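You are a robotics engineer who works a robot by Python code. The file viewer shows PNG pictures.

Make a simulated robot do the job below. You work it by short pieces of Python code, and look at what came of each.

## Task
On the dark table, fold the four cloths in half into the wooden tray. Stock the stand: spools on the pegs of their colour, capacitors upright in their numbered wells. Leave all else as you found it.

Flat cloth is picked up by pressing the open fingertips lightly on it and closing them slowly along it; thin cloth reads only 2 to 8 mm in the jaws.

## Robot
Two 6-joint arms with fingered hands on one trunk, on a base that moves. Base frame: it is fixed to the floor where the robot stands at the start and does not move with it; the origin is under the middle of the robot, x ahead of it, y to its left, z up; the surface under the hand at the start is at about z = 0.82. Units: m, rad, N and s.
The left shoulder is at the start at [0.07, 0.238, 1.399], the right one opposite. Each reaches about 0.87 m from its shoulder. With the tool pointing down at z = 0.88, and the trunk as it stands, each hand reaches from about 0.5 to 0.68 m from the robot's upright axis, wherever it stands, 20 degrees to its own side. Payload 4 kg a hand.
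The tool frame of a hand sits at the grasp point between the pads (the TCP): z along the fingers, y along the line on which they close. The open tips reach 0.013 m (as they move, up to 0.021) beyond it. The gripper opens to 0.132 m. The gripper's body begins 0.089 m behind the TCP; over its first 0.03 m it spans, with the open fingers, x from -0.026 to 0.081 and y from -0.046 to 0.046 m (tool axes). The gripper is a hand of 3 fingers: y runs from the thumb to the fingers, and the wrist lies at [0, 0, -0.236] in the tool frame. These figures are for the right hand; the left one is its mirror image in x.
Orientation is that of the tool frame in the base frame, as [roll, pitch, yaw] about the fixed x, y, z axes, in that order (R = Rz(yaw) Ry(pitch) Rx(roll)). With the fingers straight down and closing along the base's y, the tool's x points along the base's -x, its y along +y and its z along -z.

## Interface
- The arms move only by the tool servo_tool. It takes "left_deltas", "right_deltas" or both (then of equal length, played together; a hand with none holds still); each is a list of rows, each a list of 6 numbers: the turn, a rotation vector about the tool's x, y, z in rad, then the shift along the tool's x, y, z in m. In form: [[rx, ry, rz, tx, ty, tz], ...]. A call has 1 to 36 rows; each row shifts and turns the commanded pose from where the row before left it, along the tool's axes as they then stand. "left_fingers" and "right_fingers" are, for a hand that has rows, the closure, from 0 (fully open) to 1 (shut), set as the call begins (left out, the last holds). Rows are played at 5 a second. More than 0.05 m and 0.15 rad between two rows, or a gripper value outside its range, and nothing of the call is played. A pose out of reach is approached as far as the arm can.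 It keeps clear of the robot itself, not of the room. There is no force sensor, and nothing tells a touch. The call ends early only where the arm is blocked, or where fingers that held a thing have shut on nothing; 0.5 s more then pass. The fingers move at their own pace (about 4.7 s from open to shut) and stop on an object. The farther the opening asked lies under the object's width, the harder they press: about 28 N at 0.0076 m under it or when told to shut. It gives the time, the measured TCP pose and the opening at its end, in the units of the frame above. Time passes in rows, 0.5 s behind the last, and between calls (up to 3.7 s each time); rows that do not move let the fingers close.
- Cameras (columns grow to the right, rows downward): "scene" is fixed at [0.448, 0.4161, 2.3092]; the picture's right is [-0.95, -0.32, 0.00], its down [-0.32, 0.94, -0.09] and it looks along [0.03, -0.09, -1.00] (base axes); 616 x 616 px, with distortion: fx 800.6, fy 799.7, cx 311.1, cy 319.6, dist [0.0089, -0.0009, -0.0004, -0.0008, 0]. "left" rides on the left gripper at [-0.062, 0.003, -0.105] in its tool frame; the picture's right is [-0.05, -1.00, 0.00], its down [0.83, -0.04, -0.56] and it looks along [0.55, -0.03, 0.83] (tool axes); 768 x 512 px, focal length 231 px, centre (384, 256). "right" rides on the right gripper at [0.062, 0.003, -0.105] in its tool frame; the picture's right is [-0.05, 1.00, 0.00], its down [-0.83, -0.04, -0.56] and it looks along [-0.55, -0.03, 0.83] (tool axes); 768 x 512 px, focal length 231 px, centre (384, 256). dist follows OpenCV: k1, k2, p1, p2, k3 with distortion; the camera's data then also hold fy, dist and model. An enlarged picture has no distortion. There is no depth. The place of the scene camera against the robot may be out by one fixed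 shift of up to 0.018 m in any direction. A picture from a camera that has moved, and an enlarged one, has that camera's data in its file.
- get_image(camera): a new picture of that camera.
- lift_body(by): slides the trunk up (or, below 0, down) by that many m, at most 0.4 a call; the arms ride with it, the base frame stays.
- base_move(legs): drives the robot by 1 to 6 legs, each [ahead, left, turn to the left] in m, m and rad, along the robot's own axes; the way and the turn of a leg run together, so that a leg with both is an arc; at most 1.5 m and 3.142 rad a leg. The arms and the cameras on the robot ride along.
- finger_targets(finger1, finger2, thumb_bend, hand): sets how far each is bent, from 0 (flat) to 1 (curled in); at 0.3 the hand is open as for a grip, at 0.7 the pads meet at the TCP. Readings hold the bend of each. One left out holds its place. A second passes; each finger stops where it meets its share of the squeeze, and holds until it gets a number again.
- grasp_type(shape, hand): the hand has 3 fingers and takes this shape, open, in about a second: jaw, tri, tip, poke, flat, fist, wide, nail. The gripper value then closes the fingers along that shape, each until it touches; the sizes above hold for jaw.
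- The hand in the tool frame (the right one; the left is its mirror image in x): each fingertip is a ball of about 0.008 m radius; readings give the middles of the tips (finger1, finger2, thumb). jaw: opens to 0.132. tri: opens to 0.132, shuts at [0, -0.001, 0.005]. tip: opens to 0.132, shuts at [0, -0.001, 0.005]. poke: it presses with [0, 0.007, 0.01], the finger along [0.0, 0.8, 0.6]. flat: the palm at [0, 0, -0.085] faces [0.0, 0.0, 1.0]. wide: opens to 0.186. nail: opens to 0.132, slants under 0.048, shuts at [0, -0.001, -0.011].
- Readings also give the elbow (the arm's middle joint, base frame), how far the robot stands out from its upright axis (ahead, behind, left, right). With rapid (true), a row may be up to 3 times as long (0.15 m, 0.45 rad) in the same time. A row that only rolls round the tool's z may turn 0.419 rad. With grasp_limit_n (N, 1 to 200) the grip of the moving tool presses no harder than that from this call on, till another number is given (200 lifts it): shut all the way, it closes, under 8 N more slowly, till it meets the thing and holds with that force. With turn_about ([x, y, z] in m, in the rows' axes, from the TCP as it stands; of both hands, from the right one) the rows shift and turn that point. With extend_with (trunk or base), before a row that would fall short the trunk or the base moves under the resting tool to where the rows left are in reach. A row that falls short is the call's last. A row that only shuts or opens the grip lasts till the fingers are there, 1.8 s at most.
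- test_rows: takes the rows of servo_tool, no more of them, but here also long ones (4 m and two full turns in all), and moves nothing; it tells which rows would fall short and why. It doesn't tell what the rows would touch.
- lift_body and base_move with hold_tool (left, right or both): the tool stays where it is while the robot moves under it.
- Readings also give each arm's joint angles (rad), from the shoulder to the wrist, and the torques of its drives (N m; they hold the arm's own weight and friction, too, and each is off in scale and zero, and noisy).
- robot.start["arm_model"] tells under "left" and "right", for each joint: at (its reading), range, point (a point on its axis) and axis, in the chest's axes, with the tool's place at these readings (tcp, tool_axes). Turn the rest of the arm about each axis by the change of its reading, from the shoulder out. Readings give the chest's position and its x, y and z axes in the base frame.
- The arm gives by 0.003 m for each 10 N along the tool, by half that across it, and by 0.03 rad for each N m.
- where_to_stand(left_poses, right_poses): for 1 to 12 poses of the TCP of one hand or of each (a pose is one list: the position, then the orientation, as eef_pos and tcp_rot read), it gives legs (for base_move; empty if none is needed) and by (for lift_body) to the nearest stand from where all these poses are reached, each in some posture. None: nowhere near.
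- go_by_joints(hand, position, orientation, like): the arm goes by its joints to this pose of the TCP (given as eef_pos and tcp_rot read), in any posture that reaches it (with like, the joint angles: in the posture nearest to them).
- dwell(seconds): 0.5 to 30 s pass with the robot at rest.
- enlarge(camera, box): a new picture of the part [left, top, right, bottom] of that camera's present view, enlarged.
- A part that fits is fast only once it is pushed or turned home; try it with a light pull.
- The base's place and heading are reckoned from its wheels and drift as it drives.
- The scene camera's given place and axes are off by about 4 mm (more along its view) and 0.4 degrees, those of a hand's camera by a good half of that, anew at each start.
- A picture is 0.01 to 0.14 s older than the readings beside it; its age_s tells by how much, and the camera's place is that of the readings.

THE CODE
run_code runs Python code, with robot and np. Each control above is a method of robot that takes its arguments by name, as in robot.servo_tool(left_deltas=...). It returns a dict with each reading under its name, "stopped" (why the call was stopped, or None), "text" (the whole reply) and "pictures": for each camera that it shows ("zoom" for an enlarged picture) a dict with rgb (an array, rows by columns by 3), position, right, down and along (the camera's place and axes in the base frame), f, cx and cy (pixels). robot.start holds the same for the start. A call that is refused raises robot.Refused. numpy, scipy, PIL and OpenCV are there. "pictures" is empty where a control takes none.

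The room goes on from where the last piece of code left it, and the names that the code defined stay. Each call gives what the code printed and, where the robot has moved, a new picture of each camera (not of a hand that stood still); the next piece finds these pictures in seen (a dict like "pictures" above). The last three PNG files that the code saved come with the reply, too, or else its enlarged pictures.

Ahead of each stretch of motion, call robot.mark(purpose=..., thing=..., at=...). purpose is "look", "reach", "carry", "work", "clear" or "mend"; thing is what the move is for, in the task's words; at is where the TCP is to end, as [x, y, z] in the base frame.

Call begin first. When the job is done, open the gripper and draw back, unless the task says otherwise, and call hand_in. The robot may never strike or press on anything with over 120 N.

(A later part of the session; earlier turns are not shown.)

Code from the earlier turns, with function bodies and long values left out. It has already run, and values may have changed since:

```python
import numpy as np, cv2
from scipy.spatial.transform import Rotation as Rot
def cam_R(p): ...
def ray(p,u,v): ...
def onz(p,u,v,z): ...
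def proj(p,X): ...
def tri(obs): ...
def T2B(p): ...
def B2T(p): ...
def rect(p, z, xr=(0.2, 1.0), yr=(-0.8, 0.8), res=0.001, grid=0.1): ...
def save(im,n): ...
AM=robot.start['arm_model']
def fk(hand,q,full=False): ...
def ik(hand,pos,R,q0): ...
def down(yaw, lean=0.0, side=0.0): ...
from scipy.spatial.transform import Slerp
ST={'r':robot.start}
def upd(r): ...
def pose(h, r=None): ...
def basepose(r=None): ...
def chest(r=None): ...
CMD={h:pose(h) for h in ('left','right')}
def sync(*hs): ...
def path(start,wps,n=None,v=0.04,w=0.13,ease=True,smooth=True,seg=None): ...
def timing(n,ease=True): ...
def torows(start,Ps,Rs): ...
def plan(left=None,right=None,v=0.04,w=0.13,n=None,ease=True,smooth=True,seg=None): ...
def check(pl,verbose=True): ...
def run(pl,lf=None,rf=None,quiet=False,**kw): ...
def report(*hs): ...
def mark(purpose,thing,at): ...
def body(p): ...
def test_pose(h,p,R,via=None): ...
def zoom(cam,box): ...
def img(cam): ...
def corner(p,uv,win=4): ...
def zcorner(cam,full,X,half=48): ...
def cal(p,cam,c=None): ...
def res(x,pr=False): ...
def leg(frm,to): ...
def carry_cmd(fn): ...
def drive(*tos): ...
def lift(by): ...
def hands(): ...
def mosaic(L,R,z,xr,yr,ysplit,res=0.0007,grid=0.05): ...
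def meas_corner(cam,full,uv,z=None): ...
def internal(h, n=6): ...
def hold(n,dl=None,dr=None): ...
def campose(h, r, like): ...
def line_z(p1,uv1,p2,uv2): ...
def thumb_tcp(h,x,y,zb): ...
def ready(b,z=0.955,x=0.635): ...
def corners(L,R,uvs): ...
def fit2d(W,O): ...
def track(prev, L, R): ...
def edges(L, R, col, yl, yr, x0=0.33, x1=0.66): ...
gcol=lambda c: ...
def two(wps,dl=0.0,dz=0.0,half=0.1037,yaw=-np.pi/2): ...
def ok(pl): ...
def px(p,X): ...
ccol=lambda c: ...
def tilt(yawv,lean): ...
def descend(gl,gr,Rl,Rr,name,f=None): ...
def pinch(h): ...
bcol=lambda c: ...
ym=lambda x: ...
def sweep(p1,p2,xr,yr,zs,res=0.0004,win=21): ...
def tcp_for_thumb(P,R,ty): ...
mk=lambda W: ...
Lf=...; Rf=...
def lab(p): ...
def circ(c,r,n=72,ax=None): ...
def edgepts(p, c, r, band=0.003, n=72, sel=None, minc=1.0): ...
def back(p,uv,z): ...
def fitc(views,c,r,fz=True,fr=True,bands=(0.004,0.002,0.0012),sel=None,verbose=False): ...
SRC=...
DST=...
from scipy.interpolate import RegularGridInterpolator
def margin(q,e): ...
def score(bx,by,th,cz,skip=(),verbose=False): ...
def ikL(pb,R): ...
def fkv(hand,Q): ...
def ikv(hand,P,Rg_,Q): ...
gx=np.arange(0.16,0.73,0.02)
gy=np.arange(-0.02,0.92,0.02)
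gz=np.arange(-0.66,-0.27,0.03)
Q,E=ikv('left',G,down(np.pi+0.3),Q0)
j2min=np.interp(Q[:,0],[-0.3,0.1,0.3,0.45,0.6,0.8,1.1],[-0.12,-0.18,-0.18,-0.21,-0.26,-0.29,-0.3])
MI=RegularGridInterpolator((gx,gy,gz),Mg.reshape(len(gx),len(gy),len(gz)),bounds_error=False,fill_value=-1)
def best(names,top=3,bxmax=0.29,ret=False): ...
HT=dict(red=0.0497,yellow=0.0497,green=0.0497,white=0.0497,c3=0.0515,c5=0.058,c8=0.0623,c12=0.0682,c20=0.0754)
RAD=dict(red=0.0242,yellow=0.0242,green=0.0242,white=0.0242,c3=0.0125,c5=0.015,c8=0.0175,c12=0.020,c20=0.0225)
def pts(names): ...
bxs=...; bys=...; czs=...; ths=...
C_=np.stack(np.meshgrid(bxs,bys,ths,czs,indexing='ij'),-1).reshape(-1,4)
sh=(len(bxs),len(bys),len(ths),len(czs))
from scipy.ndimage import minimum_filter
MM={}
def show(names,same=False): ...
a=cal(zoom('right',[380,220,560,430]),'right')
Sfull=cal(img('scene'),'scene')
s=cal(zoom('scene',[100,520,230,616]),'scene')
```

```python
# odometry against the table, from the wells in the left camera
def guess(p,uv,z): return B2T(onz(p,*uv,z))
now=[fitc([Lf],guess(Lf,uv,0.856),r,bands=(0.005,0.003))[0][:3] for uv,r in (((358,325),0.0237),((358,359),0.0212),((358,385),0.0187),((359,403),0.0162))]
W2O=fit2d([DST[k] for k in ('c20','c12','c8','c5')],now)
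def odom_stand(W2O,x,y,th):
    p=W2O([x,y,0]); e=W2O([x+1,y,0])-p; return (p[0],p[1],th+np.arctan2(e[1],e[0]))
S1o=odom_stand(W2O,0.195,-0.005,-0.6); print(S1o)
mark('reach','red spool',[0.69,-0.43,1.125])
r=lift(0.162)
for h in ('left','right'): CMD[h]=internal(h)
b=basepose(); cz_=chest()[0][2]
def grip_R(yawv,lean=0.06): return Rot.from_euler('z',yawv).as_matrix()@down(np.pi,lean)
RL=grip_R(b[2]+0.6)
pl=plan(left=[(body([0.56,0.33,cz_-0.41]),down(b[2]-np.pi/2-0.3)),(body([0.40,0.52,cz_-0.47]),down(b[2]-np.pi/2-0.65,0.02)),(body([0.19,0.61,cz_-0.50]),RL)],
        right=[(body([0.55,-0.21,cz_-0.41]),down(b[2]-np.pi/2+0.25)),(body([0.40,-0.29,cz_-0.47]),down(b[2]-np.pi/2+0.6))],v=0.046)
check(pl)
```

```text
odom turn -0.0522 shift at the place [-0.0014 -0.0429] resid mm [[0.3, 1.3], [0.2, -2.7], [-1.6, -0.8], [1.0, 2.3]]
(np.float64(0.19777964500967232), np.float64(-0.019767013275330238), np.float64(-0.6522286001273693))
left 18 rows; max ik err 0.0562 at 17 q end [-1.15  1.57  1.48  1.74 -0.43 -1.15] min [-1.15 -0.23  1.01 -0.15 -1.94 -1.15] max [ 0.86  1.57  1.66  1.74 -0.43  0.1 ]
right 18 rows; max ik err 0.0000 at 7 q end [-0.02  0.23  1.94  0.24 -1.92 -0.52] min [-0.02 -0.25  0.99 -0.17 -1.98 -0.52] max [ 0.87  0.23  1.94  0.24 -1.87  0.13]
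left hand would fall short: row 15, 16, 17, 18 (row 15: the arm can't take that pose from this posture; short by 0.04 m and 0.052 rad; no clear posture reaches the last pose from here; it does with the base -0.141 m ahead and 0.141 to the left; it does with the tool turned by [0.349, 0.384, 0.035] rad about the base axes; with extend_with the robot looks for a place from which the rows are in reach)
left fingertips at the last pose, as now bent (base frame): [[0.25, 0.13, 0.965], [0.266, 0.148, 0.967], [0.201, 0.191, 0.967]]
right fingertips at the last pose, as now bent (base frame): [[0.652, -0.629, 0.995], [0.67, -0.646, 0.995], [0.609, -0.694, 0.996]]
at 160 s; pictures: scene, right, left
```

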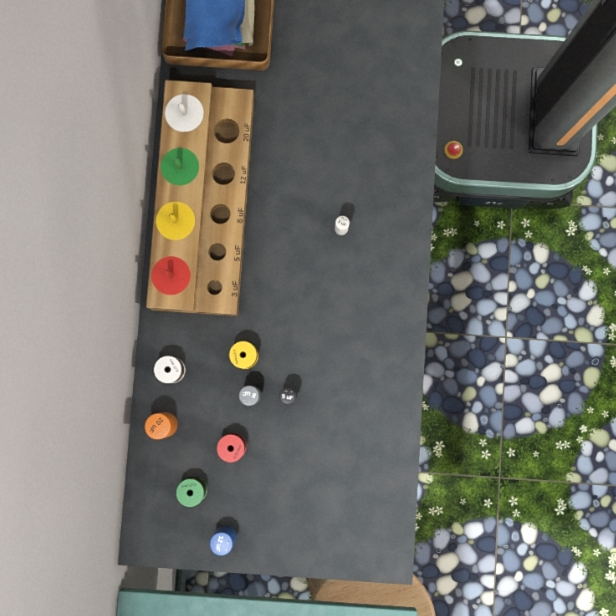

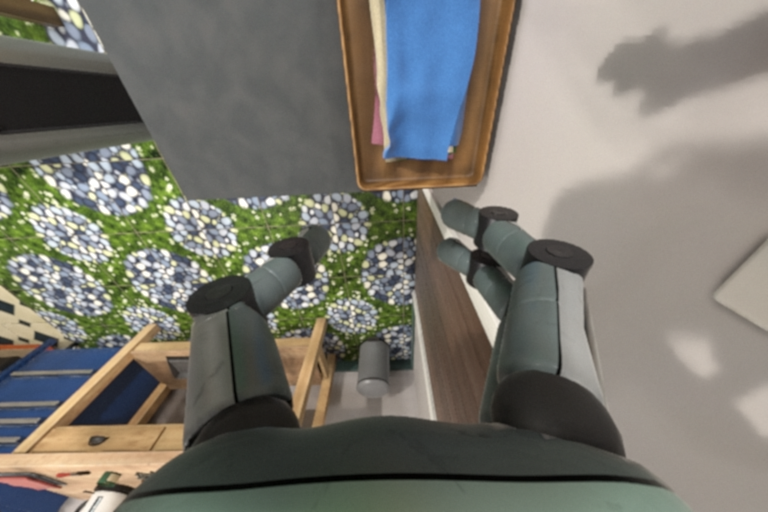

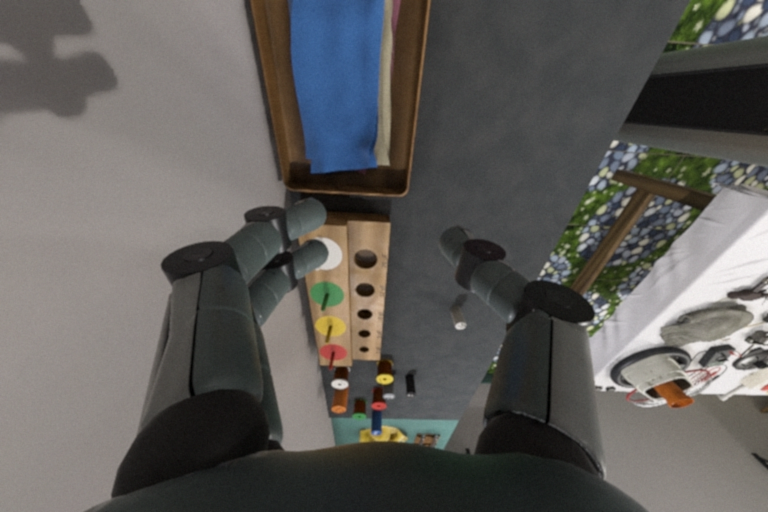

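```python
Mg=np.minimum.reduce([(Q[:,2]-0.35)*0.4,Q[:,4]+2.007,Q[:,1]-j2min,2.5-Q[:,2],(Q[:,0]+0.95)*0.4,(1.35-Q[:,1])*0.6]); Mg[E>0.001]=-0.1-E[E>0.001]
MI=RegularGridInterpolator((gx,gy,gz),Mg.reshape(len(gx),len(gy),len(gz)),bounds_error=False,fill_value=-1)
bxs,bys,ths,czs=np.arange(0.04,0.27,0.01),np.arange(-0.34,0.2,0.02),np.arange(-0.7,0.21,0.1),np.arange(1.33,1.495,0.02)
C_=np.stack(np.meshgrid(bxs,bys,ths,czs,indexing='ij'),-1).reshape(-1,4); sh=(len(bxs),len(bys),len(ths),len(czs))
def marg(P,C_):
    d=P[None,:,:2]-[0.014,0]-C_[:,None,:2]; c,s=np.cos(C_[:,2:3]),np.sin(C_[:,2:3])
    B=np.stack([c*d[...,0]+s*d[...,1],-s*d[...,0]+c*d[...,1],P[None,:,2]-C_[:,3:4]],-1)
    return MI(B.reshape(-1,3)).reshape(len(C_),-1)
for n in SRC: MM[n]=marg(pts([n]),C_).min(1).reshape(sh)
for g in (['red','yellow','green','white'],['red','yellow','green'],['red','yellow','white'],['red','yellow'],['green','white'],['green'],['white'],['c12'],['c20'],['c12','c20'],['c5','c8','c20'],['c3','c5','c8'],['green','white','c12','c20']): show(g)
```

```text
['red', 'yellow', 'green', 'white']  [ 0.17 -0.02 -0.5 ] m 0.11 robust 0.06 {'red': [1.47, 1.49], 'yellow': [1.39, 1.49], 'green': [1.43, 1.45], 'white': [1.33, 1.39]}
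['red', 'yellow', 'green', 'white']  [ 0.18 -0.02 -0.5 ] m 0.09 robust 0.05 {'red': [1.49, 1.49], 'yellow': [1.41, 1.49], 'green': [1.43, 1.47], 'white': [1.33, 1.39]}
['red', 'yellow', 'green']  [ 0.15 -0.04 -0.4 ] m 0.14 robust 0.11 {'red': [1.43, 1.49], 'yellow': [1.37, 1.49], 'green': [1.35, 1.41]}
['red', 'yellow', 'green']  [ 0.16 -0.02 -0.4 ] m 0.12 robust 0.10 {'red': [1.43, 1.49], 'yellow': [1.37, 1.49], 'green': [1.37, 1.43]}
['red', 'yellow', 'white']  [ 0.16 -0.06 -0.5 ] m 0.14 robust 0.12 {'red': [1.47, 1.49], 'yellow': [1.43, 1.49], 'white': [1.33, 1.41]}
['red', 'yellow', 'white']  [ 0.16 -0.08 -0.5 ] m 0.14 robust 0.12 {'red': [1.47, 1.49], 'yellow': [1.43, 1.49], 'white': [1.33, 1.43]}
['red', 'yellow']  [ 0.17 -0.08 -0.3 ] m 0.23 robust 0.22 {'red': [1.39, 1.49], 'yellow': [1.37, 1.49]}
['red', 'yellow']  [ 0.16 -0.08 -0.3 ] m 0.23 robust 0.21 {'red': [1.39, 1.49], 'yellow': [1.37, 1.49]}
['green', 'white']  [ 0.2   0.02 -0.6 ] m 0.11 robust 0.08 {'green': [1.49, 1.49], 'white': [1.39, 1.43]}
['green', 'white']  [ 0.19  0.   -0.6 ] m 0.11 robust 0.08 {'green': [1.47, 1.49], 'white': [1.39, 1.45]}
['green']  [ 0.2  0.  -0.5] m 0.14 robust 0.11 {'green': [1.45, 1.49]}
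['green']  [ 0.15 -0.04 -0.4 ] m 0.14 robust 0.11 {'green': [1.35, 1.41]}
['white']  [ 0.17 -0.12 -0.5 ] m 0.21 robust 0.18 {'white': [1.37, 1.47]}
['white']  [ 0.21 -0.1  -0.6 ] m 0.20 robust 0.18 {'white': [1.45, 1.49]}
['c12']  [ 0.09  0.   -0.4 ] m 0.09 robust 0.05 {'c12': [1.37, 1.39]}
['c12']  [ 0.1  0.  -0.4] m 0.08 robust 0.05 {'c12': [1.39, 1.39]}
['c20']  [ 0.09  0.   -0.6 ] m 0.15 robust 0.14 {'c20': [1.33, 1.41]}
['c20']  [ 0.1  0.  -0.6] m 0.16 robust 0.13 {'c20': [1.33, 1.43]}
['c12', 'c20']  [ 0.14  0.   -0.5 ] m 0.03 robust 0.01 {'c12': None, 'c20': [1.43, 1.43]}
['c12', 'c20']  [ 0.13  0.02 -0.5 ] m 0.04 robust 0.00 {'c12': [1.47, 1.47], 'c20': [1.41, 1.41]}
['c5', 'c8', 'c20']  [ 0.09 -0.02 -0.5 ] m 0.14 robust 0.09 {'c5': [1.47, 1.49], 'c8': [1.43, 1.49], 'c20': [1.33, 1.37]}
['c5', 'c8', 'c20']  [ 0.1  -0.02 -0.5 ] m 0.12 robust 0.09 {'c5': [1.47, 1.49], 'c8': [1.43, 1.49], 'c20': [1.33, 1.39]}
['c3', 'c5', 'c8']  [ 0.15 -0.24 -0.2 ] m 0.22 robust 0.20 {'c3': [1.37, 1.49], 'c5': [1.43, 1.49], 'c8': [1.37, 1.49]}
['c3', 'c5', 'c8']  [ 0.14 -0.24 -0.2 ] m 0.21 robust 0.19 {'c3': [1.37, 1.49], 'c5': [1.43, 1.49], 'c8': [1.37, 1.47]}
['green', 'white', 'c12', 'c20']  [ 0.16 -0.08 -0.4 ] m -0.02 robust -0.05 {'green': [1.35, 1.37], 'white': [1.33, 1.39], 'c12': None, 'c20': None}
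['green', 'white', 'c12', 'c20']  [ 0.16 -0.06 -0.4 ] m -0.03 robust -0.05 {'green': [1.37, 1.39], 'white': [1.33, 1.33], 'c12': None, 'c20': None}
at 160 s; pictures: none, as the robot has not moved
```

```python
SA=odom_stand(W2O,0.168,-0.03,-0.49); print(SA)
RL=grip_R(b[2]+0.49)
pl=plan(left=[(body([0.56,0.33,cz_-0.41]),down(b[2]-np.pi/2-0.35)),(body([0.42,0.52,cz_-0.48]),down(b[2]-np.pi/2-0.75,0.02)),(body([0.262,0.612,cz_-0.52]),RL)],
        right=[(body([0.55,-0.21,cz_-0.41]),down(b[2]-np.pi/2+0.25)),(body([0.40,-0.29,cz_-0.47]),down(b[2]-np.pi/2+0.6))],v=0.046)
check(pl)
if ok(pl):
    mark('reach','red spool',pl['left'][1][-1])
    r=run(pl,lf=0.5)
    if not r['stopped']:
        mark('reach','red spool',W2O([0.6855,0.3916,0.95]))
        r=drive(SA); report()
```

```text
(np.float64(0.16951134084255123), np.float64(-0.043323392018998055), np.float64(-0.5422286001273693))
left 17 rows; max ik err 0.0085 at 16 q end [-1.01  1.57  1.52  1.62 -0.51 -1.14] min [-1.01 -0.23  1.01 -0.15 -1.95 -1.14] max [ 0.86  1.57  1.55  1.62 -0.51  0.1 ]
right 17 rows; max ik err 0.0000 at 7 q end [-0.02  0.23  1.94  0.24 -1.92 -0.52] min [-0.02 -0.25  0.99 -0.17 -1.98 -0.52] max [ 0.87  0.23  1.94  0.24 -1.87  0.13]
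left hand would fall short: row 16, 17 (row 16: the arm can't take that pose from this posture; short by 0.013 m and 0.017 rad; no clear posture reaches the last pose from here; it does with the base -0.071 m ahead and 0.071 to the left; it does with the tool turned by [0.192, 0.175, 0.017] rad about the base axes; with extend_with the robot looks for a place from which the rows are in reach)
left fingertips at the last pose, as now bent (base frame): [[0.316, 0.146, 0.946], [0.334, 0.162, 0.947], [0.274, 0.212, 0.947]]
right fingertips at the last pose, as now bent (base frame): [[0.652, -0.629, 0.996], [0.67, -0.646, 0.996], [0.608, -0.694, 0.997]]
left hand would fall short: row 16, 17 (row 16: the arm can't take that pose from this posture; short by 0.013 m and 0.017 rad; no clear posture reaches the last pose from here; it does with the base -0.071 m ahead and 0.071 to the left; it does with the tool turned by [0.192, 0.175, 0.017] rad about the base axes; with extend_with the robot looks for a place from which the rows are in reach)
left fingertips at the last pose, as now bent (base frame): [[0.316, 0.146, 0.946], [0.334, 0.162, 0.947], [0.274, 0.212, 0.947]]
right fingertips at the last pose, as now bent (base frame): [[0.652, -0.629, 0.996], [0.67, -0.646, 0.996], [0.608, -0.694, 0.997]]
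at 160 s; pictures: scene
```

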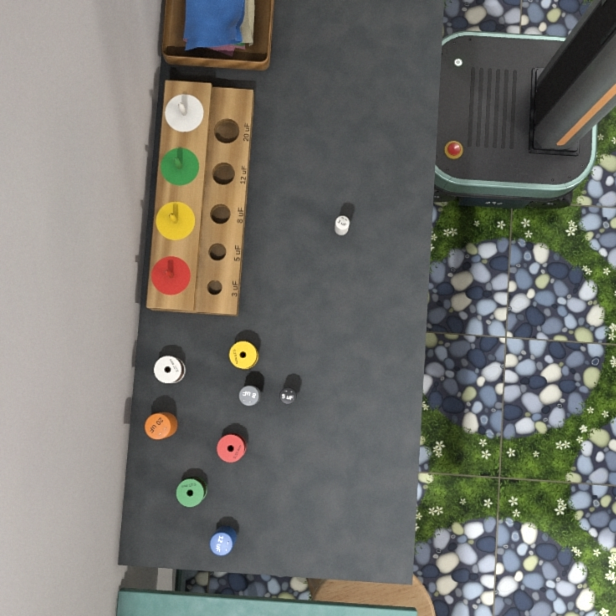

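```python
report()
```

```text
left pos [ 0.6937 -0.4265  1.1261] err mm [ 0.6  0.5 -1. ] rot err [0.    0.002 0.002] w 0.0597 tips [[-0.0107, 0.0377, 0.0048], [0.0124, 0.0377, 0.0046], [-0.0001, -0.0387, 0.0039]] 
   q [0.894, -0.262, 0.0, 0.965, -0.171, -1.869, 0.154] tau [19.49, -2.77, -1.91, 6.88, 0.12, -0.01, 0.16]
right pos [ 0.6847 -0.6333  1.1253] err mm [ 0.4 -0.1 -1.6] rot err [-0.001  0.001 -0.002] w 0.0594 tips [[0.0125, 0.0379, 0.0054], [-0.012, 0.0377, 0.0049], [0.0001, -0.0397, 0.0044]] 
   q [0.89, -0.257, 0.0, 0.969, -0.169, -1.868, 0.155] tau [16.55, -3.15, 0.23, 5.59, -0.03, -0.07, 0.03]
t 159.8 base [ 0.0513 -0.5027 -0.0413] chest z 1.4707
at 160 s; pictures: none, as the robot has not moved
```

```python
s=img('scene'); save(s['rgb'],'scene_now.png')
```

```text
at 160 s; pictures: scene_now.png
```

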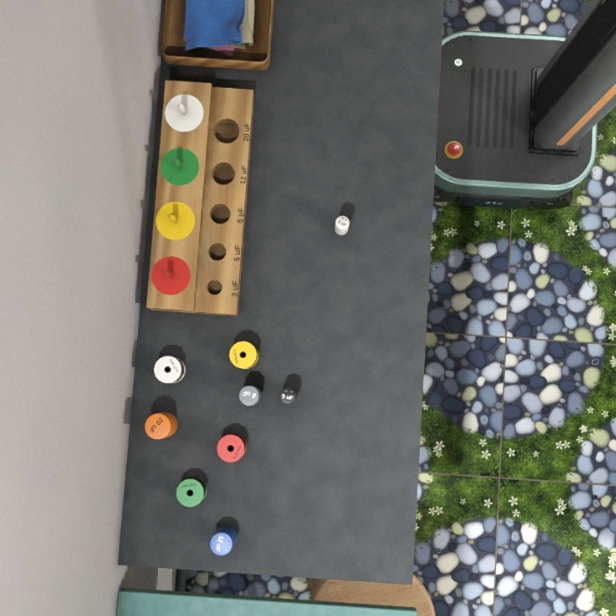

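```python
m=AM['left']
for i in range(7): print(i,np.round(m['at'][i],3),np.round(m['range'][i],3),np.round(m['point'][i],3),np.round(m['axis'][i],3))
print(m['tcp'],m['tool_axes']); print(chest(), basepose())
q0=np.zeros(7); p,R,P=fk('left',q0,True); print(p,R,P)
z=zoom('scene',(100,60,400,600)); save(z['rgb'],'z.png')
```

```text
0 -0.171 [-1.152  2.967] [0.068 0.166 0.001] [ 0.    -1.    -0.002]
1 1.393 [-0.401  2.566] [0.068 0.235 0.001] [ 0.986  0.    -0.169]
2 0.0 [0. 0.] [ 0.065  0.33  -0.016] [0. 0. 0.]
3 0.7 [0.035 2.513] [ 0.088  0.551 -0.059] [-0.166 -0.175 -0.97 ]
4 1.588 [-2.862  2.862] [ 0.126  0.646 -0.083] [-0.612 -0.753  0.241]
5 -1.324 [-2.007  2.007] [ 0.258  0.808 -0.135] [ 0.776 -0.631 -0.001]
6 0.683 [-3.002  3.002] [ 0.258  0.808 -0.19 ] [-0.001 -0.003  1.   ]
[0.2582, 0.8082, -0.3712] [[-1.0, 0.0003, -0.0014], [0.0003, 1.0, 0.0032], [0.0014, 0.0032, -1.0]]
(array([ 0.0551, -0.498 ,  1.4707]), array([[ 0.9989,  0.0475,  0.0039],
       [-0.0475,  0.9989, -0.0002],
       [-0.0039,  0.    ,  1.    ]])) [ 0.0513 -0.5027 -0.0413]
[ 0.0692  0.2368 -0.8715] [[-0.0001  1.      0.0014]
 [ 1.      0.0001  0.0017]
 [ 0.0017  0.0014 -1.    ]] [[ 0.0679  0.1656  0.0008]
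 [ 0.0679  0.2354  0.0009]
 [ 0.068   0.2355 -0.0952]
 [ 0.0983  0.2359 -0.3196]
 [ 0.0685  0.2361 -0.4206]
 [ 0.0689  0.2364 -0.6351]
 [ 0.069   0.2365 -0.6901]]
at 160 s; pictures: z.png
```

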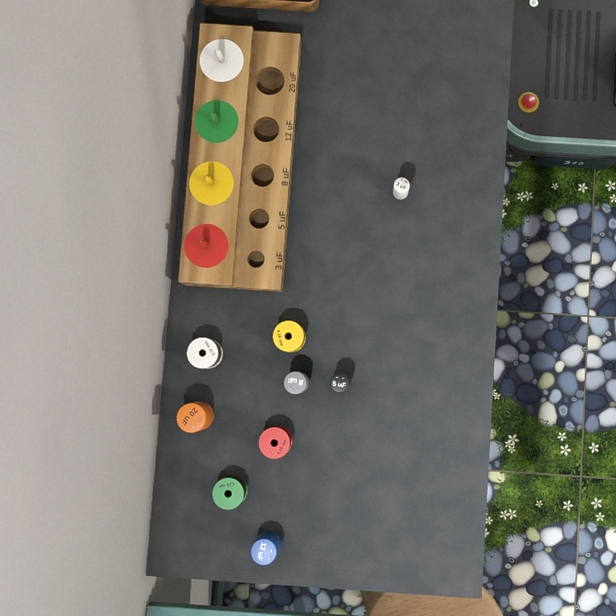

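```python
S_=np.array([0.068,0.2355,0.001]); U_=np.array([0.0304,-0.3205]); F_=np.array([-0.0294,-0.3155])
q3s=np.linspace(0.0,2.513,600)
def rot2(v,a): return np.stack([v[0]*np.cos(a)-v[1]*np.sin(a),v[0]*np.sin(a)+v[1]*np.cos(a)],-1)
V3=U_+rot2(F_,q3s); D3=np.linalg.norm(V3,axis=1); k0=D3.argmax(); print('dmax',D3.max(),'at q3',q3s[k0])
def aik(W,Z):
    # wrist W and tool axis Z in chest frame -> d, j0, sin j1, q3, wrist angle
    r=W-S_; d=np.linalg.norm(r,axis=-1); q3=np.interp(-d,-D3[k0:],q3s[k0:]); v=U_+rot2(F_,q3)
    s1=r[...,1]/(-v[...,1]); sc=np.clip(s1,-1,1); c1=np.sqrt(1-sc**2)
    j0=np.arctan2(r[...,0],-r[...,2])-np.arctan2(v[...,0],-v[...,1]*c1)
    f=np.stack([np.sin(q3),np.cos(q3)*sc,-np.cos(q3)*c1],-1)
    f=np.stack([f[...,0]*np.cos(j0)-f[...,2]*np.sin(j0),f[...,1],f[...,0]*np.sin(j0)+f[...,2]*np.cos(j0)],-1)
    return d,j0,s1,q3,np.arccos(np.clip((f*Z).sum(-1),-1,1))
c,C=chest(); p,R=pose('left'); print(aik(C.T@(p-0.236*R[:,2]-c),C.T@R[:,2]), ST['r']['left_joint angles'])
def amarg(P,Z,C_):
    # P,Z: (n,3) table axes; C_: (m,4) x,y,heading,chest z -> margin in metres (approx.)
    W=P-0.236*Z
    d=W[None,:,:2]-C_[:,None,:2]; c,s=np.cos(C_[:,2:3]),np.sin(C_[:,2:3])
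    B=np.stack([c*d[...,0]+s*d[...,1]-0.004,-s*d[...,0]+c*d[...,1]-0.003,W[None,:,2]-C_[:,3:4]],-1)
    Zb=np.stack([c*Z[None,:,0]+s*Z[None,:,1],-s*Z[None,:,0]+c*Z[None,:,1],Z[None,:,2]+0*c],-1)
    dd,j0,s1,q3,wa=aik(B,Zb)
    return np.minimum.reduce([0.630-dd,(s1+0.385)*0.45,(0.96-s1)*0.3,(1.99-wa)*0.2])
# hand model (left hand, tool frame): spheres
def hand_spheres(width):
    t=width/2+0.008; out=[]
    for x,sg in ((0.012,1),(-0.012,1),(0,-1)):
        J=np.array([[x,sg*t,0.005,0.008],[x,sg*(t+0.012),-0.013,0.0095],[x,sg*(0.045+t*0.38),-0.042,0.011],[x,sg*0.036,-0.09,0.012]])
        for a,b in zip(J[:-1],J[1:]): out+=[a+(b-a)*u for u in np.linspace(0,1,5)]
    for x in np.linspace(-0.081,0.026,8):
        for y in np.linspace(-0.046,0.046,5): out.append([x,y,-0.089,0.001]); out.append([x,y,-0.12,0.001])
    for z in (-0.16,-0.2,-0.236): out.append([0,0,z,0.055])
    return np.array(out)
def obstacles(placed,skip=()):
    O=[]
    for n in SRC:
        if n in skip: continue
        if n in placed: z0=0.876 if n[0]!='c' else 0.835; O.append((n,*DST[n],RAD[n],z0+HT[n]+(0.008 if n[0]=='c' else 0)))
        else: O.append((n,*SRC[n],RAD[n],0.82+HT[n]+(0.008 if n[0]=='c' else 0)))
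    for n in ('red','yellow','green','white'):
        if n not in placed and n not in skip: O.append(('peg '+n,*DST[n],0.0045,0.926))
    return O
def clearance(p,R,width,placed,skip):
    H=hand_spheres(width); P=p+H[:,:3]@R.T; r=H[:,3]; out={}
    for n,x,y,rad,top in obstacles(placed,skip):
        dh=np.hypot(P[:,0]-x,P[:,1]-y)-rad; dz=P[:,2]-top
        out[n]=float((np.where((dh>0)&(dz>0),np.hypot(dh,dz),np.maximum(dh,dz))-r).min())
    for n,lo,hi in (('front',(0.69,-0.27,0.8),(0.775,0.152,0.861)),('back',(0.772,-0.27,0.8),(0.86,0.152,0.877))):
        out[n]=float((np.linalg.norm(np.maximum(np.maximum(np.array(lo)-P,P-np.array(hi)),0),axis=1)-r).min())
    out['wall']=float((0.877-P[:,0]-r).min())
    k=min(out,key=out.get); return round(out[k]*1000),k
ORDER=['red','yellow','green','white','c20','c12','c8','c5','c3']
def gz(n): return 0.858 if n[0]!='c' else 0.82+HT[n]-0.008
def pz(n): return gz(n)+(0.056 if n[0]!='c' else 0.015)
for lean in (0.15,):
  for i,n in enumerate(ORDER):
    placed=ORDER[:i]; w=2*RAD[n]
    print(n,'pick ',[(y,*clearance(np.r_[SRC[n],gz(n)],grip_R(np.radians(y),lean),w+0.018,placed,[n])) for y in (-60,-45,-30,-15,0,15,30)])
    print(n,'place',[(y,*clearance(np.r_[DST[n],pz(n)],grip_R(np.radians(y),lean),w+0.008,placed,[n])) for y in (-60,-45,-30,-15,0,15,30)])
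```

```text
dmax 0.6388052480550621 at q3 0.18878964941569282
(np.float64(0.5927134523661004), np.float64(0.896943211268818), np.float64(-0.2536997456413543), np.float64(0.951908606936856), np.float64(1.8589132548019027)) [0.894, -0.262, 0.0, 0.965, -0.171, -1.869, 0.154]
red pick  [(-60, 22, 'green'), (-45, 17, 'green'), (-30, 13, 'c8'), (-15, 13, 'c8'), (0, 8, 'c8'), (15, 13, 'c8'), (30, 25, 'c8')]
red place [(-60, 5, 'wall'), (-45, 15, 'wall'), (-30, 22, 'back'), (-15, 22, 'back'), (0, 22, 'back'), (15, 22, 'back'), (30, 18, 'wall')]
yellow pick  [(-60, 43, 'c8'), (-45, 33, 'c8'), (-30, 18, 'c8'), (-15, 2, 'c8'), (0, -9, 'c8'), (15, -9, 'c8'), (30, 1, 'c8')]
yellow place [(-60, 5, 'wall'), (-45, 16, 'wall'), (-30, 22, 'back'), (-15, 18, 'red'), (0, 17, 'red'), (15, 21, 'red'), (30, 19, 'wall')]
green pick  [(-60, 37, 'c12'), (-45, 37, 'c12'), (-30, 37, 'c12'), (-15, 37, 'c12'), (0, 29, 'c12'), (15, 17, 'c12'), (30, 11, 'c12')]
green place [(-60, 5, 'wall'), (-45, 16, 'wall'), (-30, 22, 'back'), (-15, 19, 'yellow'), (0, 17, 'yellow'), (15, 22, 'yellow'), (30, 19, 'wall')]
white pick  [(-60, 9, 'wall'), (-45, 20, 'wall'), (-30, 15, 'c20'), (-15, 7, 'c20'), (0, 8, 'c20'), (15, 17, 'c20'), (30, 23, 'wall')]
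white place [(-60, 6, 'wall'), (-45, 17, 'wall'), (-30, 22, 'back'), (-15, 18, 'green'), (0, 17, 'green'), (15, 21, 'green'), (30, 20, 'wall')]
c20 pick  [(-60, 5, 'wall'), (-45, 16, 'wall'), (-30, 29, 'wall'), (-15, 33, 'wall'), (0, 33, 'wall'), (15, 32, 'wall'), (30, 19, 'wall')]
c20 place [(-60, 13, 'back'), (-45, 15, 'back'), (-30, 19, 'back'), (-15, 25, 'back'), (0, 24, 'back'), (15, 19, 'back'), (30, 13, 'white')]
c12 pick  [(-60, 130, 'wall'), (-45, 141, 'wall'), (-30, 154, 'wall'), (-15, 157, 'wall'), (0, 158, 'wall'), (15, 157, 'wall'), (30, 144, 'wall')]
c12 place [(-60, 7, 'back'), (-45, 10, 'back'), (-30, 6, 'c20'), (-15, -1, 'c20'), (0, 0, 'c20'), (15, -5, 'c20'), (30, -1, 'c20')]
c8 pick  [(-60, -2, 'c5'), (-45, 7, 'c5'), (-30, 20, 'c5'), (-15, 32, 'c5'), (0, 42, 'c5'), (15, 48, 'c5'), (30, 37, 'c5')]
c8 place [(-60, -1, 'yellow'), (-45, 8, 'back'), (-30, 5, 'c12'), (-15, 0, 'c12'), (0, 0, 'c12'), (15, -5, 'c12'), (30, -2, 'c12')]
c5 pick  [(-60, 158, 'front'), (-45, 150, 'front'), (-30, 141, 'front'), (-15, 132, 'front'), (0, 124, 'front'), (15, 118, 'front'), (30, 115, 'front')]
c5 place [(-60, 2, 'red'), (-45, 8, 'back'), (-30, 5, 'c8'), (-15, 0, 'c8'), (0, 1, 'c8'), (15, -4, 'c8'), (30, -2, 'c8')]
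c3 pick  [(-60, 129, 'front'), (-45, 138, 'front'), (-30, 150, 'front'), (-15, 160, 'front'), (0, 157, 'front'), (15, 149, 'front'), (30, 140, 'front')]
c3 place [(-60, 2, 'back'), (-45, 3, 'front'), (-30, 3, 'front'), (-15, -2, 'c5'), (0, -1, 'c5'), (15, -6, 'c5'), (30, -4, 'c5')]
at 160 s; pictures: none, as the robot has not moved
```

```python
bxs=np.arange(0.02,0.2001,0.01); bys=np.arange(-0.32,0.2,0.02); ths=np.arange(-0.9,0.21,0.05); czs=np.arange(1.25,1.481,0.02)
G=np.stack(np.meshgrid(bxs,bys,ths,czs,indexing='ij'),-1); GS=G.shape[:-1]; Gf=G.reshape(-1,4)
YP=dict(red=-30,yellow=-35,green=-30,white=-32,c20=-25,c12=-30,c8=-20,c5=-30,c3=-30)
YD=dict(red=-25,yellow=-25,green=-25,white=-25,c20=-25,c12=-35,c8=-38,c5=-38,c3=-38)
def poses(n,lean):
    Rp=grip_R(np.radians(YP[n]),lean); Rd=grip_R(np.radians(YD[n]),lean); up=0.066 if n[0]!='c' else 0.055
    P=np.array([(*SRC[n],gz(n)),(*SRC[n],gz(n)+0.07),(*DST[n],pz(n)),(*DST[n],pz(n)+up)]); Z=np.array([Rp[:,2]]*2+[Rd[:,2]]*2)
    return P,Z
RES={}
for lean in (0.06,0.15,0.25):
    MM={n:amarg(*poses(n,lean),Gf).min(1).reshape(GS) for n in ORDER}; RES[lean]=MM
    print('lean',lean)
    for names in ([n] for n in ORDER):
        m=MM[names[0]]; i=np.unravel_index(m.argmax(),GS); print('  ',names,G[i].round(2),'%.3f'%m[i])
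    for names in (ORDER[:4],ORDER[:3],['red','yellow','white'],['green','white'],['green','white','c20'],['green','c20','c12'],['c20','c12'],['white','c20'],['c8','c5','c3'],['c8','c5'],ORDER[:4]+['c20'],ORDER[:4]+['c20','c8','c5']):
        m=np.minimum.reduce([MM[n] for n in names]); i=np.unravel_index(m.argmax(),GS)
        m2=np.minimum.reduce([MM[n].max(3) for n in names]); j=np.unravel_index(m2.argmax(),GS[:3])
        print('  ',names,G[i].round(2),'%.3f'%m[i],'| free trunk',G[j][0,:3].round(2),'%.3f'%m2[j])
```

```text
lean 0.06
   ['red'] [ 0.2  -0.04 -0.2   1.45] 0.055
   ['yellow'] [ 0.19  0.14 -0.8   1.47] 0.062
   ['green'] [ 0.2  -0.04 -0.25  1.39] 0.031
   ['white'] [ 0.2  -0.14 -0.35  1.41] 0.044
   ['c20'] [ 0.14 -0.04 -0.4   1.35] 0.037
   ['c12'] [ 0.09 -0.02 -0.25  1.27] 0.021
   ['c8'] [ 0.2  -0.12 -0.15  1.47] 0.072
   ['c5'] [ 0.2   0.08 -0.4   1.47] 0.075
   ['c3'] [ 0.2  -0.12 -0.45  1.47] 0.093
   ['red', 'yellow', 'green', 'white'] [ 0.18 -0.1  -0.2   1.35] 0.000 | free trunk [ 0.18 -0.04 -0.35] 0.020
   ['red', 'yellow', 'green'] [ 0.2  -0.06 -0.2   1.39] 0.018 | free trunk [ 0.2  -0.04 -0.25] 0.031
   ['red', 'yellow', 'white'] [ 0.2  -0.16 -0.2   1.41] 0.017 | free trunk [ 0.18 -0.1  -0.3 ] 0.030
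   ['green', 'white'] [ 0.2  -0.08 -0.3   1.39] 0.014 | free trunk [ 0.18 -0.04 -0.35] 0.020
   ['green', 'white', 'c20'] [ 0.17 -0.08 -0.35  1.37] 0.011 | free trunk [ 0.2   0.   -0.45] 0.017
   ['green', 'c20', 'c12'] [ 0.11 -0.06 -0.3   1.29] 0.004 | free trunk [ 0.12 -0.04 -0.3 ] 0.008
   ['c20', 'c12'] [ 0.11 -0.04 -0.3   1.33] 0.009 | free trunk [ 0.1  -0.04 -0.3 ] 0.010
   ['white', 'c20'] [ 0.2  -0.1  -0.4   1.43] 0.026 | free trunk [ 0.2  -0.04 -0.45] 0.032
   ['c8', 'c5', 'c3'] [ 0.2  -0.22  0.    1.45] 0.050 | free trunk [ 0.19 -0.2  -0.05] 0.056
   ['c8', 'c5'] [ 0.2  -0.18  0.    1.45] 0.065 | free trunk [ 0.2  -0.18  0.  ] 0.065
   ['red', 'yellow', 'green', 'white', 'c20'] [ 0.15 -0.1  -0.25  1.33] -0.006 | free trunk [ 0.18 -0.02 -0.4 ] 0.016
   ['red', 'yellow', 'green', 'white', 'c20', 'c8', 'c5'] [ 0.19 -0.08 -0.3   1.45] -0.019 | free trunk [ 0.15 -0.06 -0.35] 0.014
lean 0.15
   ['red'] [ 0.2   0.08 -0.3   1.45] 0.064
   ['yellow'] [ 0.2   0.18 -0.85  1.47] 0.074
   ['green'] [ 0.16 -0.06 -0.2   1.31] 0.035
   ['white'] [ 0.19 -0.14 -0.3   1.39] 0.051
   ['c20'] [ 0.1  -0.02 -0.4   1.29] 0.039
   ['c12'] [ 0.07  0.   -0.25  1.27] 0.022
   ['c8'] [ 0.19 -0.16 -0.05  1.45] 0.078
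   ['c5'] [ 0.2   0.08 -0.4   1.47] 0.089
   ['c3'] [ 0.2  -0.14 -0.35  1.47] 0.115
   ['red', 'yellow', 'green', 'white'] [ 0.2  -0.08 -0.25  1.43] -0.000 | free trunk [ 0.15 -0.06 -0.3 ] 0.019
   ['red', 'yellow', 'green'] [ 0.18 -0.04 -0.2   1.39] 0.020 | free trunk [ 0.16 -0.06 -0.2 ] 0.035
   ['red', 'yellow', 'white'] [ 0.16 -0.16 -0.15  1.35] 0.019 | free trunk [ 0.14 -0.14 -0.2 ] 0.031
   ['green', 'white'] [ 0.16 -0.1  -0.25  1.31] 0.015 | free trunk [ 0.15 -0.06 -0.3 ] 0.019
   ['green', 'white', 'c20'] [ 0.14 -0.1  -0.3   1.29] 0.011 | free trunk [ 0.14 -0.04 -0.35] 0.016
   ['green', 'c20', 'c12'] [ 0.09 -0.06 -0.3   1.27] 0.003 | free trunk [ 0.11  0.   -0.35] 0.009
   ['c20', 'c12'] [ 0.07 -0.04 -0.3   1.25] 0.008 | free trunk [ 0.08 -0.02 -0.3 ] 0.010
   ['white', 'c20'] [ 0.15 -0.1  -0.35  1.35] 0.030 | free trunk [ 0.16 -0.06 -0.4 ] 0.033
   ['c8', 'c5', 'c3'] [ 0.19 -0.22  0.05  1.43] 0.057 | free trunk [ 0.2  -0.22  0.05] 0.060
   ['c8', 'c5'] [ 0.2   0.1  -0.5   1.47] 0.071 | free trunk [ 0.2  0.1 -0.5] 0.071
   ['red', 'yellow', 'green', 'white', 'c20'] [ 0.19 -0.06 -0.35  1.45] -0.003 | free trunk [ 0.14 -0.04 -0.35] 0.016
   ['red', 'yellow', 'green', 'white', 'c20', 'c8', 'c5'] [ 0.2  -0.04 -0.35  1.47] -0.015 | free trunk [ 0.14 -0.04 -0.35] 0.016
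lean 0.25
   ['red'] [ 0.2   0.1  -0.25  1.43] 0.074
   ['yellow'] [ 0.2   0.   -0.35  1.45] 0.085
   ['green'] [ 0.12 -0.04 -0.2   1.25] 0.035
   ['white'] [ 0.15 -0.12 -0.3   1.33] 0.055
   ['c20'] [ 0.07 -0.02 -0.4   1.25] 0.043
   ['c12'] [ 0.05  0.   -0.25  1.25] 0.021
   ['c8'] [ 0.18 -0.16  0.    1.43] 0.085
   ['c5'] [ 0.2   0.14 -0.55  1.47] 0.107
   ['c3'] [ 0.2  -0.16 -0.25  1.45] 0.123
   ['red', 'yellow', 'green', 'white'] [ 0.2  -0.04 -0.35  1.47] 0.002 | free trunk [ 0.12 -0.08 -0.25] 0.019
   ['red', 'yellow', 'green'] [ 0.2   0.   -0.3   1.47] 0.022 | free trunk [ 0.12 -0.04 -0.2 ] 0.035
   ['red', 'yellow', 'white'] [ 0.2  -0.12 -0.25  1.47] 0.021 | free trunk [ 0.13 -0.08 -0.3 ] 0.031
   ['green', 'white'] [ 0.12 -0.08 -0.25  1.25] 0.019 | free trunk [ 0.12 -0.08 -0.25] 0.019
   ['green', 'white', 'c20'] [ 0.1  -0.08 -0.3   1.25] 0.012 | free trunk [ 0.14  0.   -0.4 ] 0.016
   ['green', 'c20', 'c12'] [ 0.06 -0.04 -0.3   1.25] 0.004 | free trunk [ 0.08  0.02 -0.35] 0.007
   ['c20', 'c12'] [ 0.06 -0.02 -0.3   1.29] 0.009 | free trunk [ 0.1   0.04 -0.4 ] 0.010
   ['white', 'c20'] [ 0.12 -0.08 -0.35  1.31] 0.029 | free trunk [ 0.12 -0.04 -0.4 ] 0.034
   ['c8', 'c5', 'c3'] [ 0.2  -0.24  0.15  1.41] 0.058 | free trunk [ 0.2  -0.24  0.1 ] 0.065
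   ['c8', 'c5'] [ 0.2   0.18 -0.65  1.45] 0.074 | free trunk [ 0.2   0.18 -0.65] 0.074
   ['red', 'yellow', 'green', 'white', 'c20'] [ 0.18 -0.04 -0.4   1.47] -0.004 | free trunk [ 0.14  0.   -0.4 ] 0.016
   ['red', 'yellow', 'green', 'white', 'c20', 'c8', 'c5'] [ 0.18 -0.04 -0.35  1.47] -0.011 | free trunk [ 0.13  0.   -0.4 ] 0.016
at 160 s; pictures: none, as the robot has not moved
```

```python
LEAN=0.15
MP={};MD={}
for n in ORDER:
    P,Z=poses(n,LEAN); M_=amarg(P,Z,Gf); MP[n]=M_[:,:2].min(1).reshape(GS); MD[n]=M_[:,2:].min(1).reshape(GS)
def best(items,xmax=0.19,zs=None):
    L_=[]
    for it in items:
        n=it.rstrip('<>'); 
        if not it.endswith('>'): L_.append(MP[n])
        if not it.endswith('<'): L_.append(MD[n])
    m=np.minimum.reduce(L_).copy(); m[G[...,0]>xmax+1e-6]=-1
    out=[]
    for k,z in enumerate(czs):
        i=np.unravel_index(m[...,k].argmax(),GS[:3])
        if k%2==1: out.append('%.2f:%s %.3f'%(z,G[i][0,:3].round(2),m[i][k]))
    print(items); print('    '+'\n    '.join(out))
best(['red','yellow','green<'])
best(['green>','white','c20'])
best(['green>','white','c20','c12<'])
best(['green>','white','c20<'])
best(['c20','c12<'])
best(['c12>','c8','c5','c3'])
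best(['red','yellow','white','green>'])
best(['red','yellow','white','green>','c20'])
```

```text
['red', 'yellow', 'green<']
    1.27:[ 0.08  0.   -0.3 ] 0.013
    1.31:[ 0.11  0.   -0.25] 0.023
    1.35:[ 0.15  0.   -0.2 ] 0.032
    1.39:[ 0.19  0.02 -0.2 ] 0.041
    1.43:[ 0.19  0.02 -0.25] 0.042
    1.47:[ 0.19  0.04 -0.35] 0.035
['green>', 'white', 'c20']
    1.27:[ 0.13 -0.06 -0.35] 0.013
    1.31:[ 0.14 -0.08 -0.35] 0.021
    1.35:[ 0.15 -0.1  -0.35] 0.030
    1.39:[ 0.17 -0.1  -0.35] 0.027
    1.43:[ 0.18 -0.08 -0.4 ] 0.023
    1.47:[ 0.19 -0.08 -0.45] 0.018
['green>', 'white', 'c20', 'c12<']
    1.27:[ 0.12 -0.1  -0.3 ] -0.003
    1.31:[ 0.12 -0.08 -0.3 ] -0.004
    1.35:[ 0.14 -0.08 -0.3 ] -0.001
    1.39:[ 0.16 -0.08 -0.35] -0.005
    1.43:[ 0.18 -0.06 -0.35] -0.003
    1.47:[ 0.19 -0.04 -0.45] -0.003
['green>', 'white', 'c20<']
    1.27:[ 0.09 -0.08 -0.45] 0.016
    1.31:[ 0.14 -0.1  -0.3 ] 0.023
    1.35:[ 0.15 -0.1  -0.35] 0.030
    1.39:[ 0.19 -0.12 -0.3 ] 0.030
    1.43:[ 0.19 -0.1  -0.35] 0.024
    1.47:[ 0.19 -0.08 -0.45] 0.018
['c20', 'c12<']
    1.27:[ 0.08 -0.04 -0.3 ] 0.006
    1.31:[ 0.09 -0.04 -0.3 ] 0.007
    1.35:[ 0.11 -0.04 -0.3 ] 0.006
    1.39:[ 0.11 -0.02 -0.35] 0.005
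    1.43:[ 0.14 -0.02 -0.35] 0.005
    1.47:[ 0.16  0.   -0.4 ] 0.003
['c12>', 'c8', 'c5', 'c3']
    1.27:[ 0.08 -0.32 -0.1 ] 0.007
    1.31:[ 0.13 -0.32  0.  ] 0.014
    1.35:[ 0.17 -0.32  0.05] 0.025
    1.39:[ 0.16 -0.2   0.  ] 0.038
    1.43:[ 0.15 -0.18 -0.05] 0.051
    1.47:[ 0.18 -0.18 -0.05] 0.052
['red', 'yellow', 'white', 'green>']
    1.27:[ 0.11 -0.16 -0.2 ] 0.010
    1.31:[ 0.15 -0.16 -0.15] 0.015
    1.35:[ 0.16 -0.16 -0.15] 0.019
    1.39:[ 0.19 -0.18 -0.15] 0.017
    1.43:[ 0.19 -0.14 -0.2 ] 0.015
    1.47:[ 0.19 -0.14 -0.35] 0.010
['red', 'yellow', 'white', 'green>', 'c20']
    1.27:[ 0.13 -0.14 -0.2 ] -0.000
    1.31:[ 0.12 -0.12 -0.25] -0.001
    1.35:[ 0.14 -0.12 -0.25] -0.000
    1.39:[ 0.16 -0.12 -0.25] 0.002
    1.43:[ 0.17 -0.1  -0.3 ] 0.003
    1.47:[ 0.19 -0.1  -0.35] 0.003
at 160 s; pictures: none, as the robot has not moved
```

```python
CMD['left']=internal('left'); CMD['right']=internal('right')
b=basepose(); cz_=chest()[0][2]
WA=(0.18,0.04,-0.35); SA=odom_stand(W2O,*WA); print('SA',np.round(SA,4))
def tobody(p,st):
    return Rot.from_euler('z',-st[2]).apply(np.array(p,float)-np.r_[st[:2],0])
Rw=grip_R(np.radians(YP['red']),LEAN); pw=np.r_[SRC['red'],0.858]-Rw[:,2]*0.118
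pb=tobody(pw,WA); print(pb, amarg(pw[None],Rw[None,:,2],np.array([[*WA,cz_]])))
RL=grip_R(np.radians(YP['red'])-WA[2]+b[2],LEAN)
pl=plan(left=[(body([0.55,0.30,cz_-0.40]),Slerp([0,1],Rot.from_matrix([CMD['left'][1],RL]))(0.48).as_matrix()),(body(pb),RL)],
        right=[(body([0.56,-0.21,cz_-0.375]),down(b[2]-np.pi/2+0.95,0.1)),(body([0.46,-0.26,cz_-0.42]),down(b[2]+0.35,0.15))],v=0.045,w=0.145)
check(pl)
c,C=chest()
print(np.round(amarg(pl['left'][1],pl['left'][2][:,:,2],np.array([[*b,cz_]])),3))
```

```text
SA [ 0.1851  0.026  -0.4022]
[0.3369 0.5067 0.9747] [[-0.005]]
left 15 rows; max ik err 0.0000 at 1 q end [-0.7   1.38  1.8   1.18 -0.78 -1.44] min [-0.7  -0.24  1.01 -0.16 -1.96 -1.44] max [ 0.87  1.38  1.82  1.18 -0.78  0.07]
right 15 rows; max ik err 0.0000 at 5 q end [ 0.11  0.11  1.97  0.12 -1.93 -1.88] min [ 0.11 -0.25  1.01 -0.18 -1.99 -1.88] max [ 0.87  0.11  1.97  0.12 -1.88  0.08]
every row is in reach
left fingertips at the last pose, as now bent (base frame): [[0.387, 0.058, 0.969], [0.411, 0.059, 0.972], [0.394, 0.135, 0.971]]
right fingertips at the last pose, as now bent (base frame): [[0.657, -0.597, 1.042], [0.677, -0.584, 1.045], [0.709, -0.656, 1.048]]
[[ 0.023  0.018  0.012  0.009  0.007  0.008  0.012  0.019  0.031  0.049
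   0.075  0.059  0.026  0.004 -0.005]]
at 160 s; pictures: scene
```

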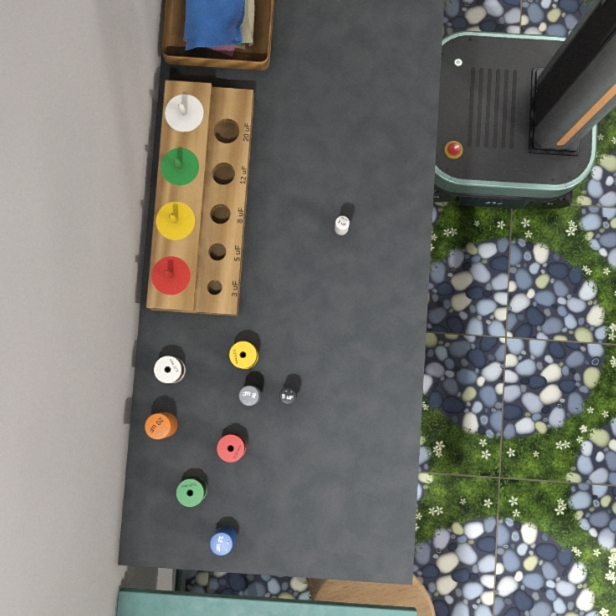

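```python
def carry_way(n,src,dst,dyaw=0.0):
    # way points from the grip to the hover over the place
    Rp=grip_R(np.radians(YP[n])+dyaw,LEAN); Rd=grip_R(np.radians(YD[n])+dyaw,LEAN); sl=Slerp([0,1],Rot.from_matrix([Rp,Rd]))
    src=np.array(src);dst=np.array(dst); g=gz(n); hv=0.976 if n[0]!='c' else pz(n)+0.035
    top=max(hv+0.006,g+0.085)
    return [(np.r_[src,g],Rp),(np.r_[src,g+0.03],Rp),(np.r_[src+(dst-src)*0.12,g+0.08],sl(0.12).as_matrix()),(np.r_[src+(dst-src)*0.45,top],sl(0.45).as_matrix()),(np.r_[src+(dst-src)*0.85,top],sl(0.85).as_matrix()),(np.r_[dst,hv],Rd),(np.r_[dst,pz(n)],Rd)]
def waym(way,st):
    return np.round(amarg(np.array([w[0] for w in way]),np.array([w[1][:,2] for w in way]),np.array([st]))[0]*1000).astype(int)
for st in [(0.18,0.04,-0.35,1.47),(0.18,0.06,-0.35,1.47),(0.18,0.05,-0.3,1.47),(0.18,0.04,-0.3,1.44),(0.18,0.04,-0.25,1.42)]:
    print(st,[ (n,waym(carry_way(n,SRC[n],DST[n]),st).tolist()) for n in ('red','yellow','green')])
for st in [(0.175,-0.09,-0.42,1.47),(0.18,-0.08,-0.4,1.44),(0.175,-0.09,-0.37,1.41)]:
    print(st,[ (n,waym(carry_way(n,SRC[n],DST[n]),st).tolist()) for n in ('green','white','c20')])
```

```text
(0.18, 0.04, -0.35, 1.47) [('red', [89, 70, 62, 89, 72, 82, 58]), ('yellow', [135, 127, 93, 60, 80, 58, 27]), ('green', [29, 48, 65, 77, 63, 11, -18])]
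(0.18, 0.06, -0.35, 1.47) [('red', [98, 80, 74, 81, 72, 84, 53]), ('yellow', [135, 122, 88, 60, 83, 50, 19]), ('green', [38, 56, 73, 74, 54, 0, -29])]
(0.18, 0.05, -0.3, 1.47) [('red', [101, 92, 90, 77, 74, 78, 46]), ('yellow', [129, 119, 86, 61, 76, 43, 13]), ('green', [30, 48, 88, 72, 47, -6, -34])]
(0.18, 0.04, -0.3, 1.44) [('red', [87, 69, 66, 65, 56, 68, 65]), ('yellow', [121, 104, 70, 43, 67, 60, 32]), ('green', [44, 62, 69, 57, 64, 11, -15])]
(0.18, 0.04, -0.25, 1.42) [('red', [94, 77, 80, 47, 47, 61, 64]), ('yellow', [105, 87, 54, 33, 62, 56, 31]), ('green', [51, 68, 82, 44, 45, 6, -17])]
(0.175, -0.09, -0.42, 1.47) [('green', [-37, -20, 25, 52, 74, 81, 49]), ('white', [22, 40, 84, 82, 73, 38, 9]), ('c20', [2, 18, 42, 100, 71, 72, 64])]
(0.18, -0.08, -0.4, 1.44) [('green', [-12, 4, 12, 48, 56, 70, 61]), ('white', [45, 62, 87, 62, 72, 45, 18]), ('c20', [25, 40, 35, 80, 55, 45, 54])]
(0.175, -0.09, -0.37, 1.41) [('green', [-6, 9, 8, 47, 41, 56, 69]), ('white', [52, 68, 85, 47, 58, 51, 26]), ('c20', [29, 43, 34, 64, 40, 35, 44])]
at 160 s; pictures: none, as the robot has not moved
```

```python
WA=(0.18,0.035,-0.35); SA=odom_stand(W2O,*WA)
pb=np.array([0.352,0.492,0.957])
pl=plan(left=[(body([0.55,0.30,cz_-0.41]),Slerp([0,1],Rot.from_matrix([CMD['left'][1],RL]))(0.48).as_matrix()),(body(pb),RL)],
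        right=[(body([0.57,-0.21,cz_-0.385]),down(b[2]-np.pi/2+0.95,0.1)),(body([0.46,-0.26,cz_-0.43]),down(b[2]+0.35,0.15))],v=0.045,w=0.145)
check(pl)
print(np.round(amarg(pl['left'][1],pl['left'][2][:,:,2],np.array([[*b,cz_]])),3))
if ok(pl):
    mark('reach','red spool',np.r_[SA[:2],0]+Rot.from_euler('z',SA[2]).apply(pb))
    r=run(pl)
    if not r.get('stopped'):
        r=drive(SA); CMD['left']=internal('left'); CMD['right']=internal('right'); report()
```

```text
left 15 rows; max ik err 0.0000 at 2 q end [-0.48  1.09  1.75  1.01 -1.03 -1.56] min [-0.48 -0.24  1.01 -0.16 -1.94 -1.56] max [ 0.87  1.09  1.77  1.01 -1.03  0.07]
right 15 rows; max ik err 0.0000 at 12 q end [ 0.1   0.1   1.95  0.12 -1.9  -1.88] min [ 0.1  -0.25  1.   -0.18 -1.94 -1.88] max [ 0.87  0.1   1.95  0.12 -1.87  0.08]
every row is in reach
left fingertips at the last pose, as now bent (base frame): [[0.405, 0.047, 0.951], [0.429, 0.048, 0.954], [0.413, 0.125, 0.954]]
right fingertips at the last pose, as now bent (base frame): [[0.657, -0.597, 1.032], [0.677, -0.584, 1.035], [0.709, -0.655, 1.038]]
[[0.023 0.019 0.014 0.012 0.011 0.012 0.016 0.024 0.035 0.051 0.073 0.082
  0.052 0.032 0.024]]
left pos [ 0.4219 -0.0265  0.9575] err mm [-1.4 -0.9  0.5] rot err [ 0.002 -0.     0.004] w 0.0597 tips [[-0.0107, 0.0377, 0.0048], [0.0124, 0.0377, 0.0046], [-0.0001, -0.0387, 0.0039]] 
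   q [-0.487, 1.093, 0.0, 1.772, 1.002, -1.031, -1.539] tau [4.7, 10.96, -1.71, 3.6, 0.18, 0.21, 0.2]
right pos [ 0.4996 -0.7803  1.0406] err mm [-0.6  1.2 -0.1] rot err [-0.003  0.004 -0.005] w 0.0594 tips [[0.0125, 0.0379, 0.0054], [-0.012, 0.0377, 0.0049], [0.0001, -0.0397, 0.0044]] 
   q [0.103, 0.108, 0.0, 1.944, 0.119, -1.899, -1.878] tau [8.3, 1.02, 0.21, 5.1, -0.02, 0.15, 0.06]
t 164.0 base [ 0.0514 -0.5028 -0.0413] chest z 1.4707
legs [[ 0.015  0.543 -0.361]] -> [ 0.1808  0.0403 -0.4053]
left pos [0.6998 0.3483 0.957 ] err mm [ 0.5  0.6 -0.3] rot err [-0.001  0.001  0.   ] w 0.0597 tips [[-0.0107, 0.0377, 0.0048], [0.0124, 0.0377, 0.0046], [-0.0001, -0.0387, 0.0039]] 
   q [-0.489, 1.094, 0.0, 1.77, 1.004, -1.03, -1.539] tau [5.58, 10.32, -2.14, 3.37, 0.21, 0.14, 0.19]
right pos [ 0.5077 -0.3851  1.0412] err mm [0.3 1.4 0.5] rot err [-0.     0.003 -0.   ] w 0.0594 tips [[0.0125, 0.0379, 0.0054], [-0.012, 0.0377, 0.0049], [0.0001, -0.0397, 0.0044]] 
   q [0.103, 0.108, 0.0, 1.946, 0.119, -1.899, -1.878] tau [8.25, 1.14, 0.25, 5.05, -0.09, 0.12, 0.04]
t 167.7 base [ 0.1808  0.0403 -0.4053] chest z 1.4707
at 168 s; pictures: scene, right, left
```

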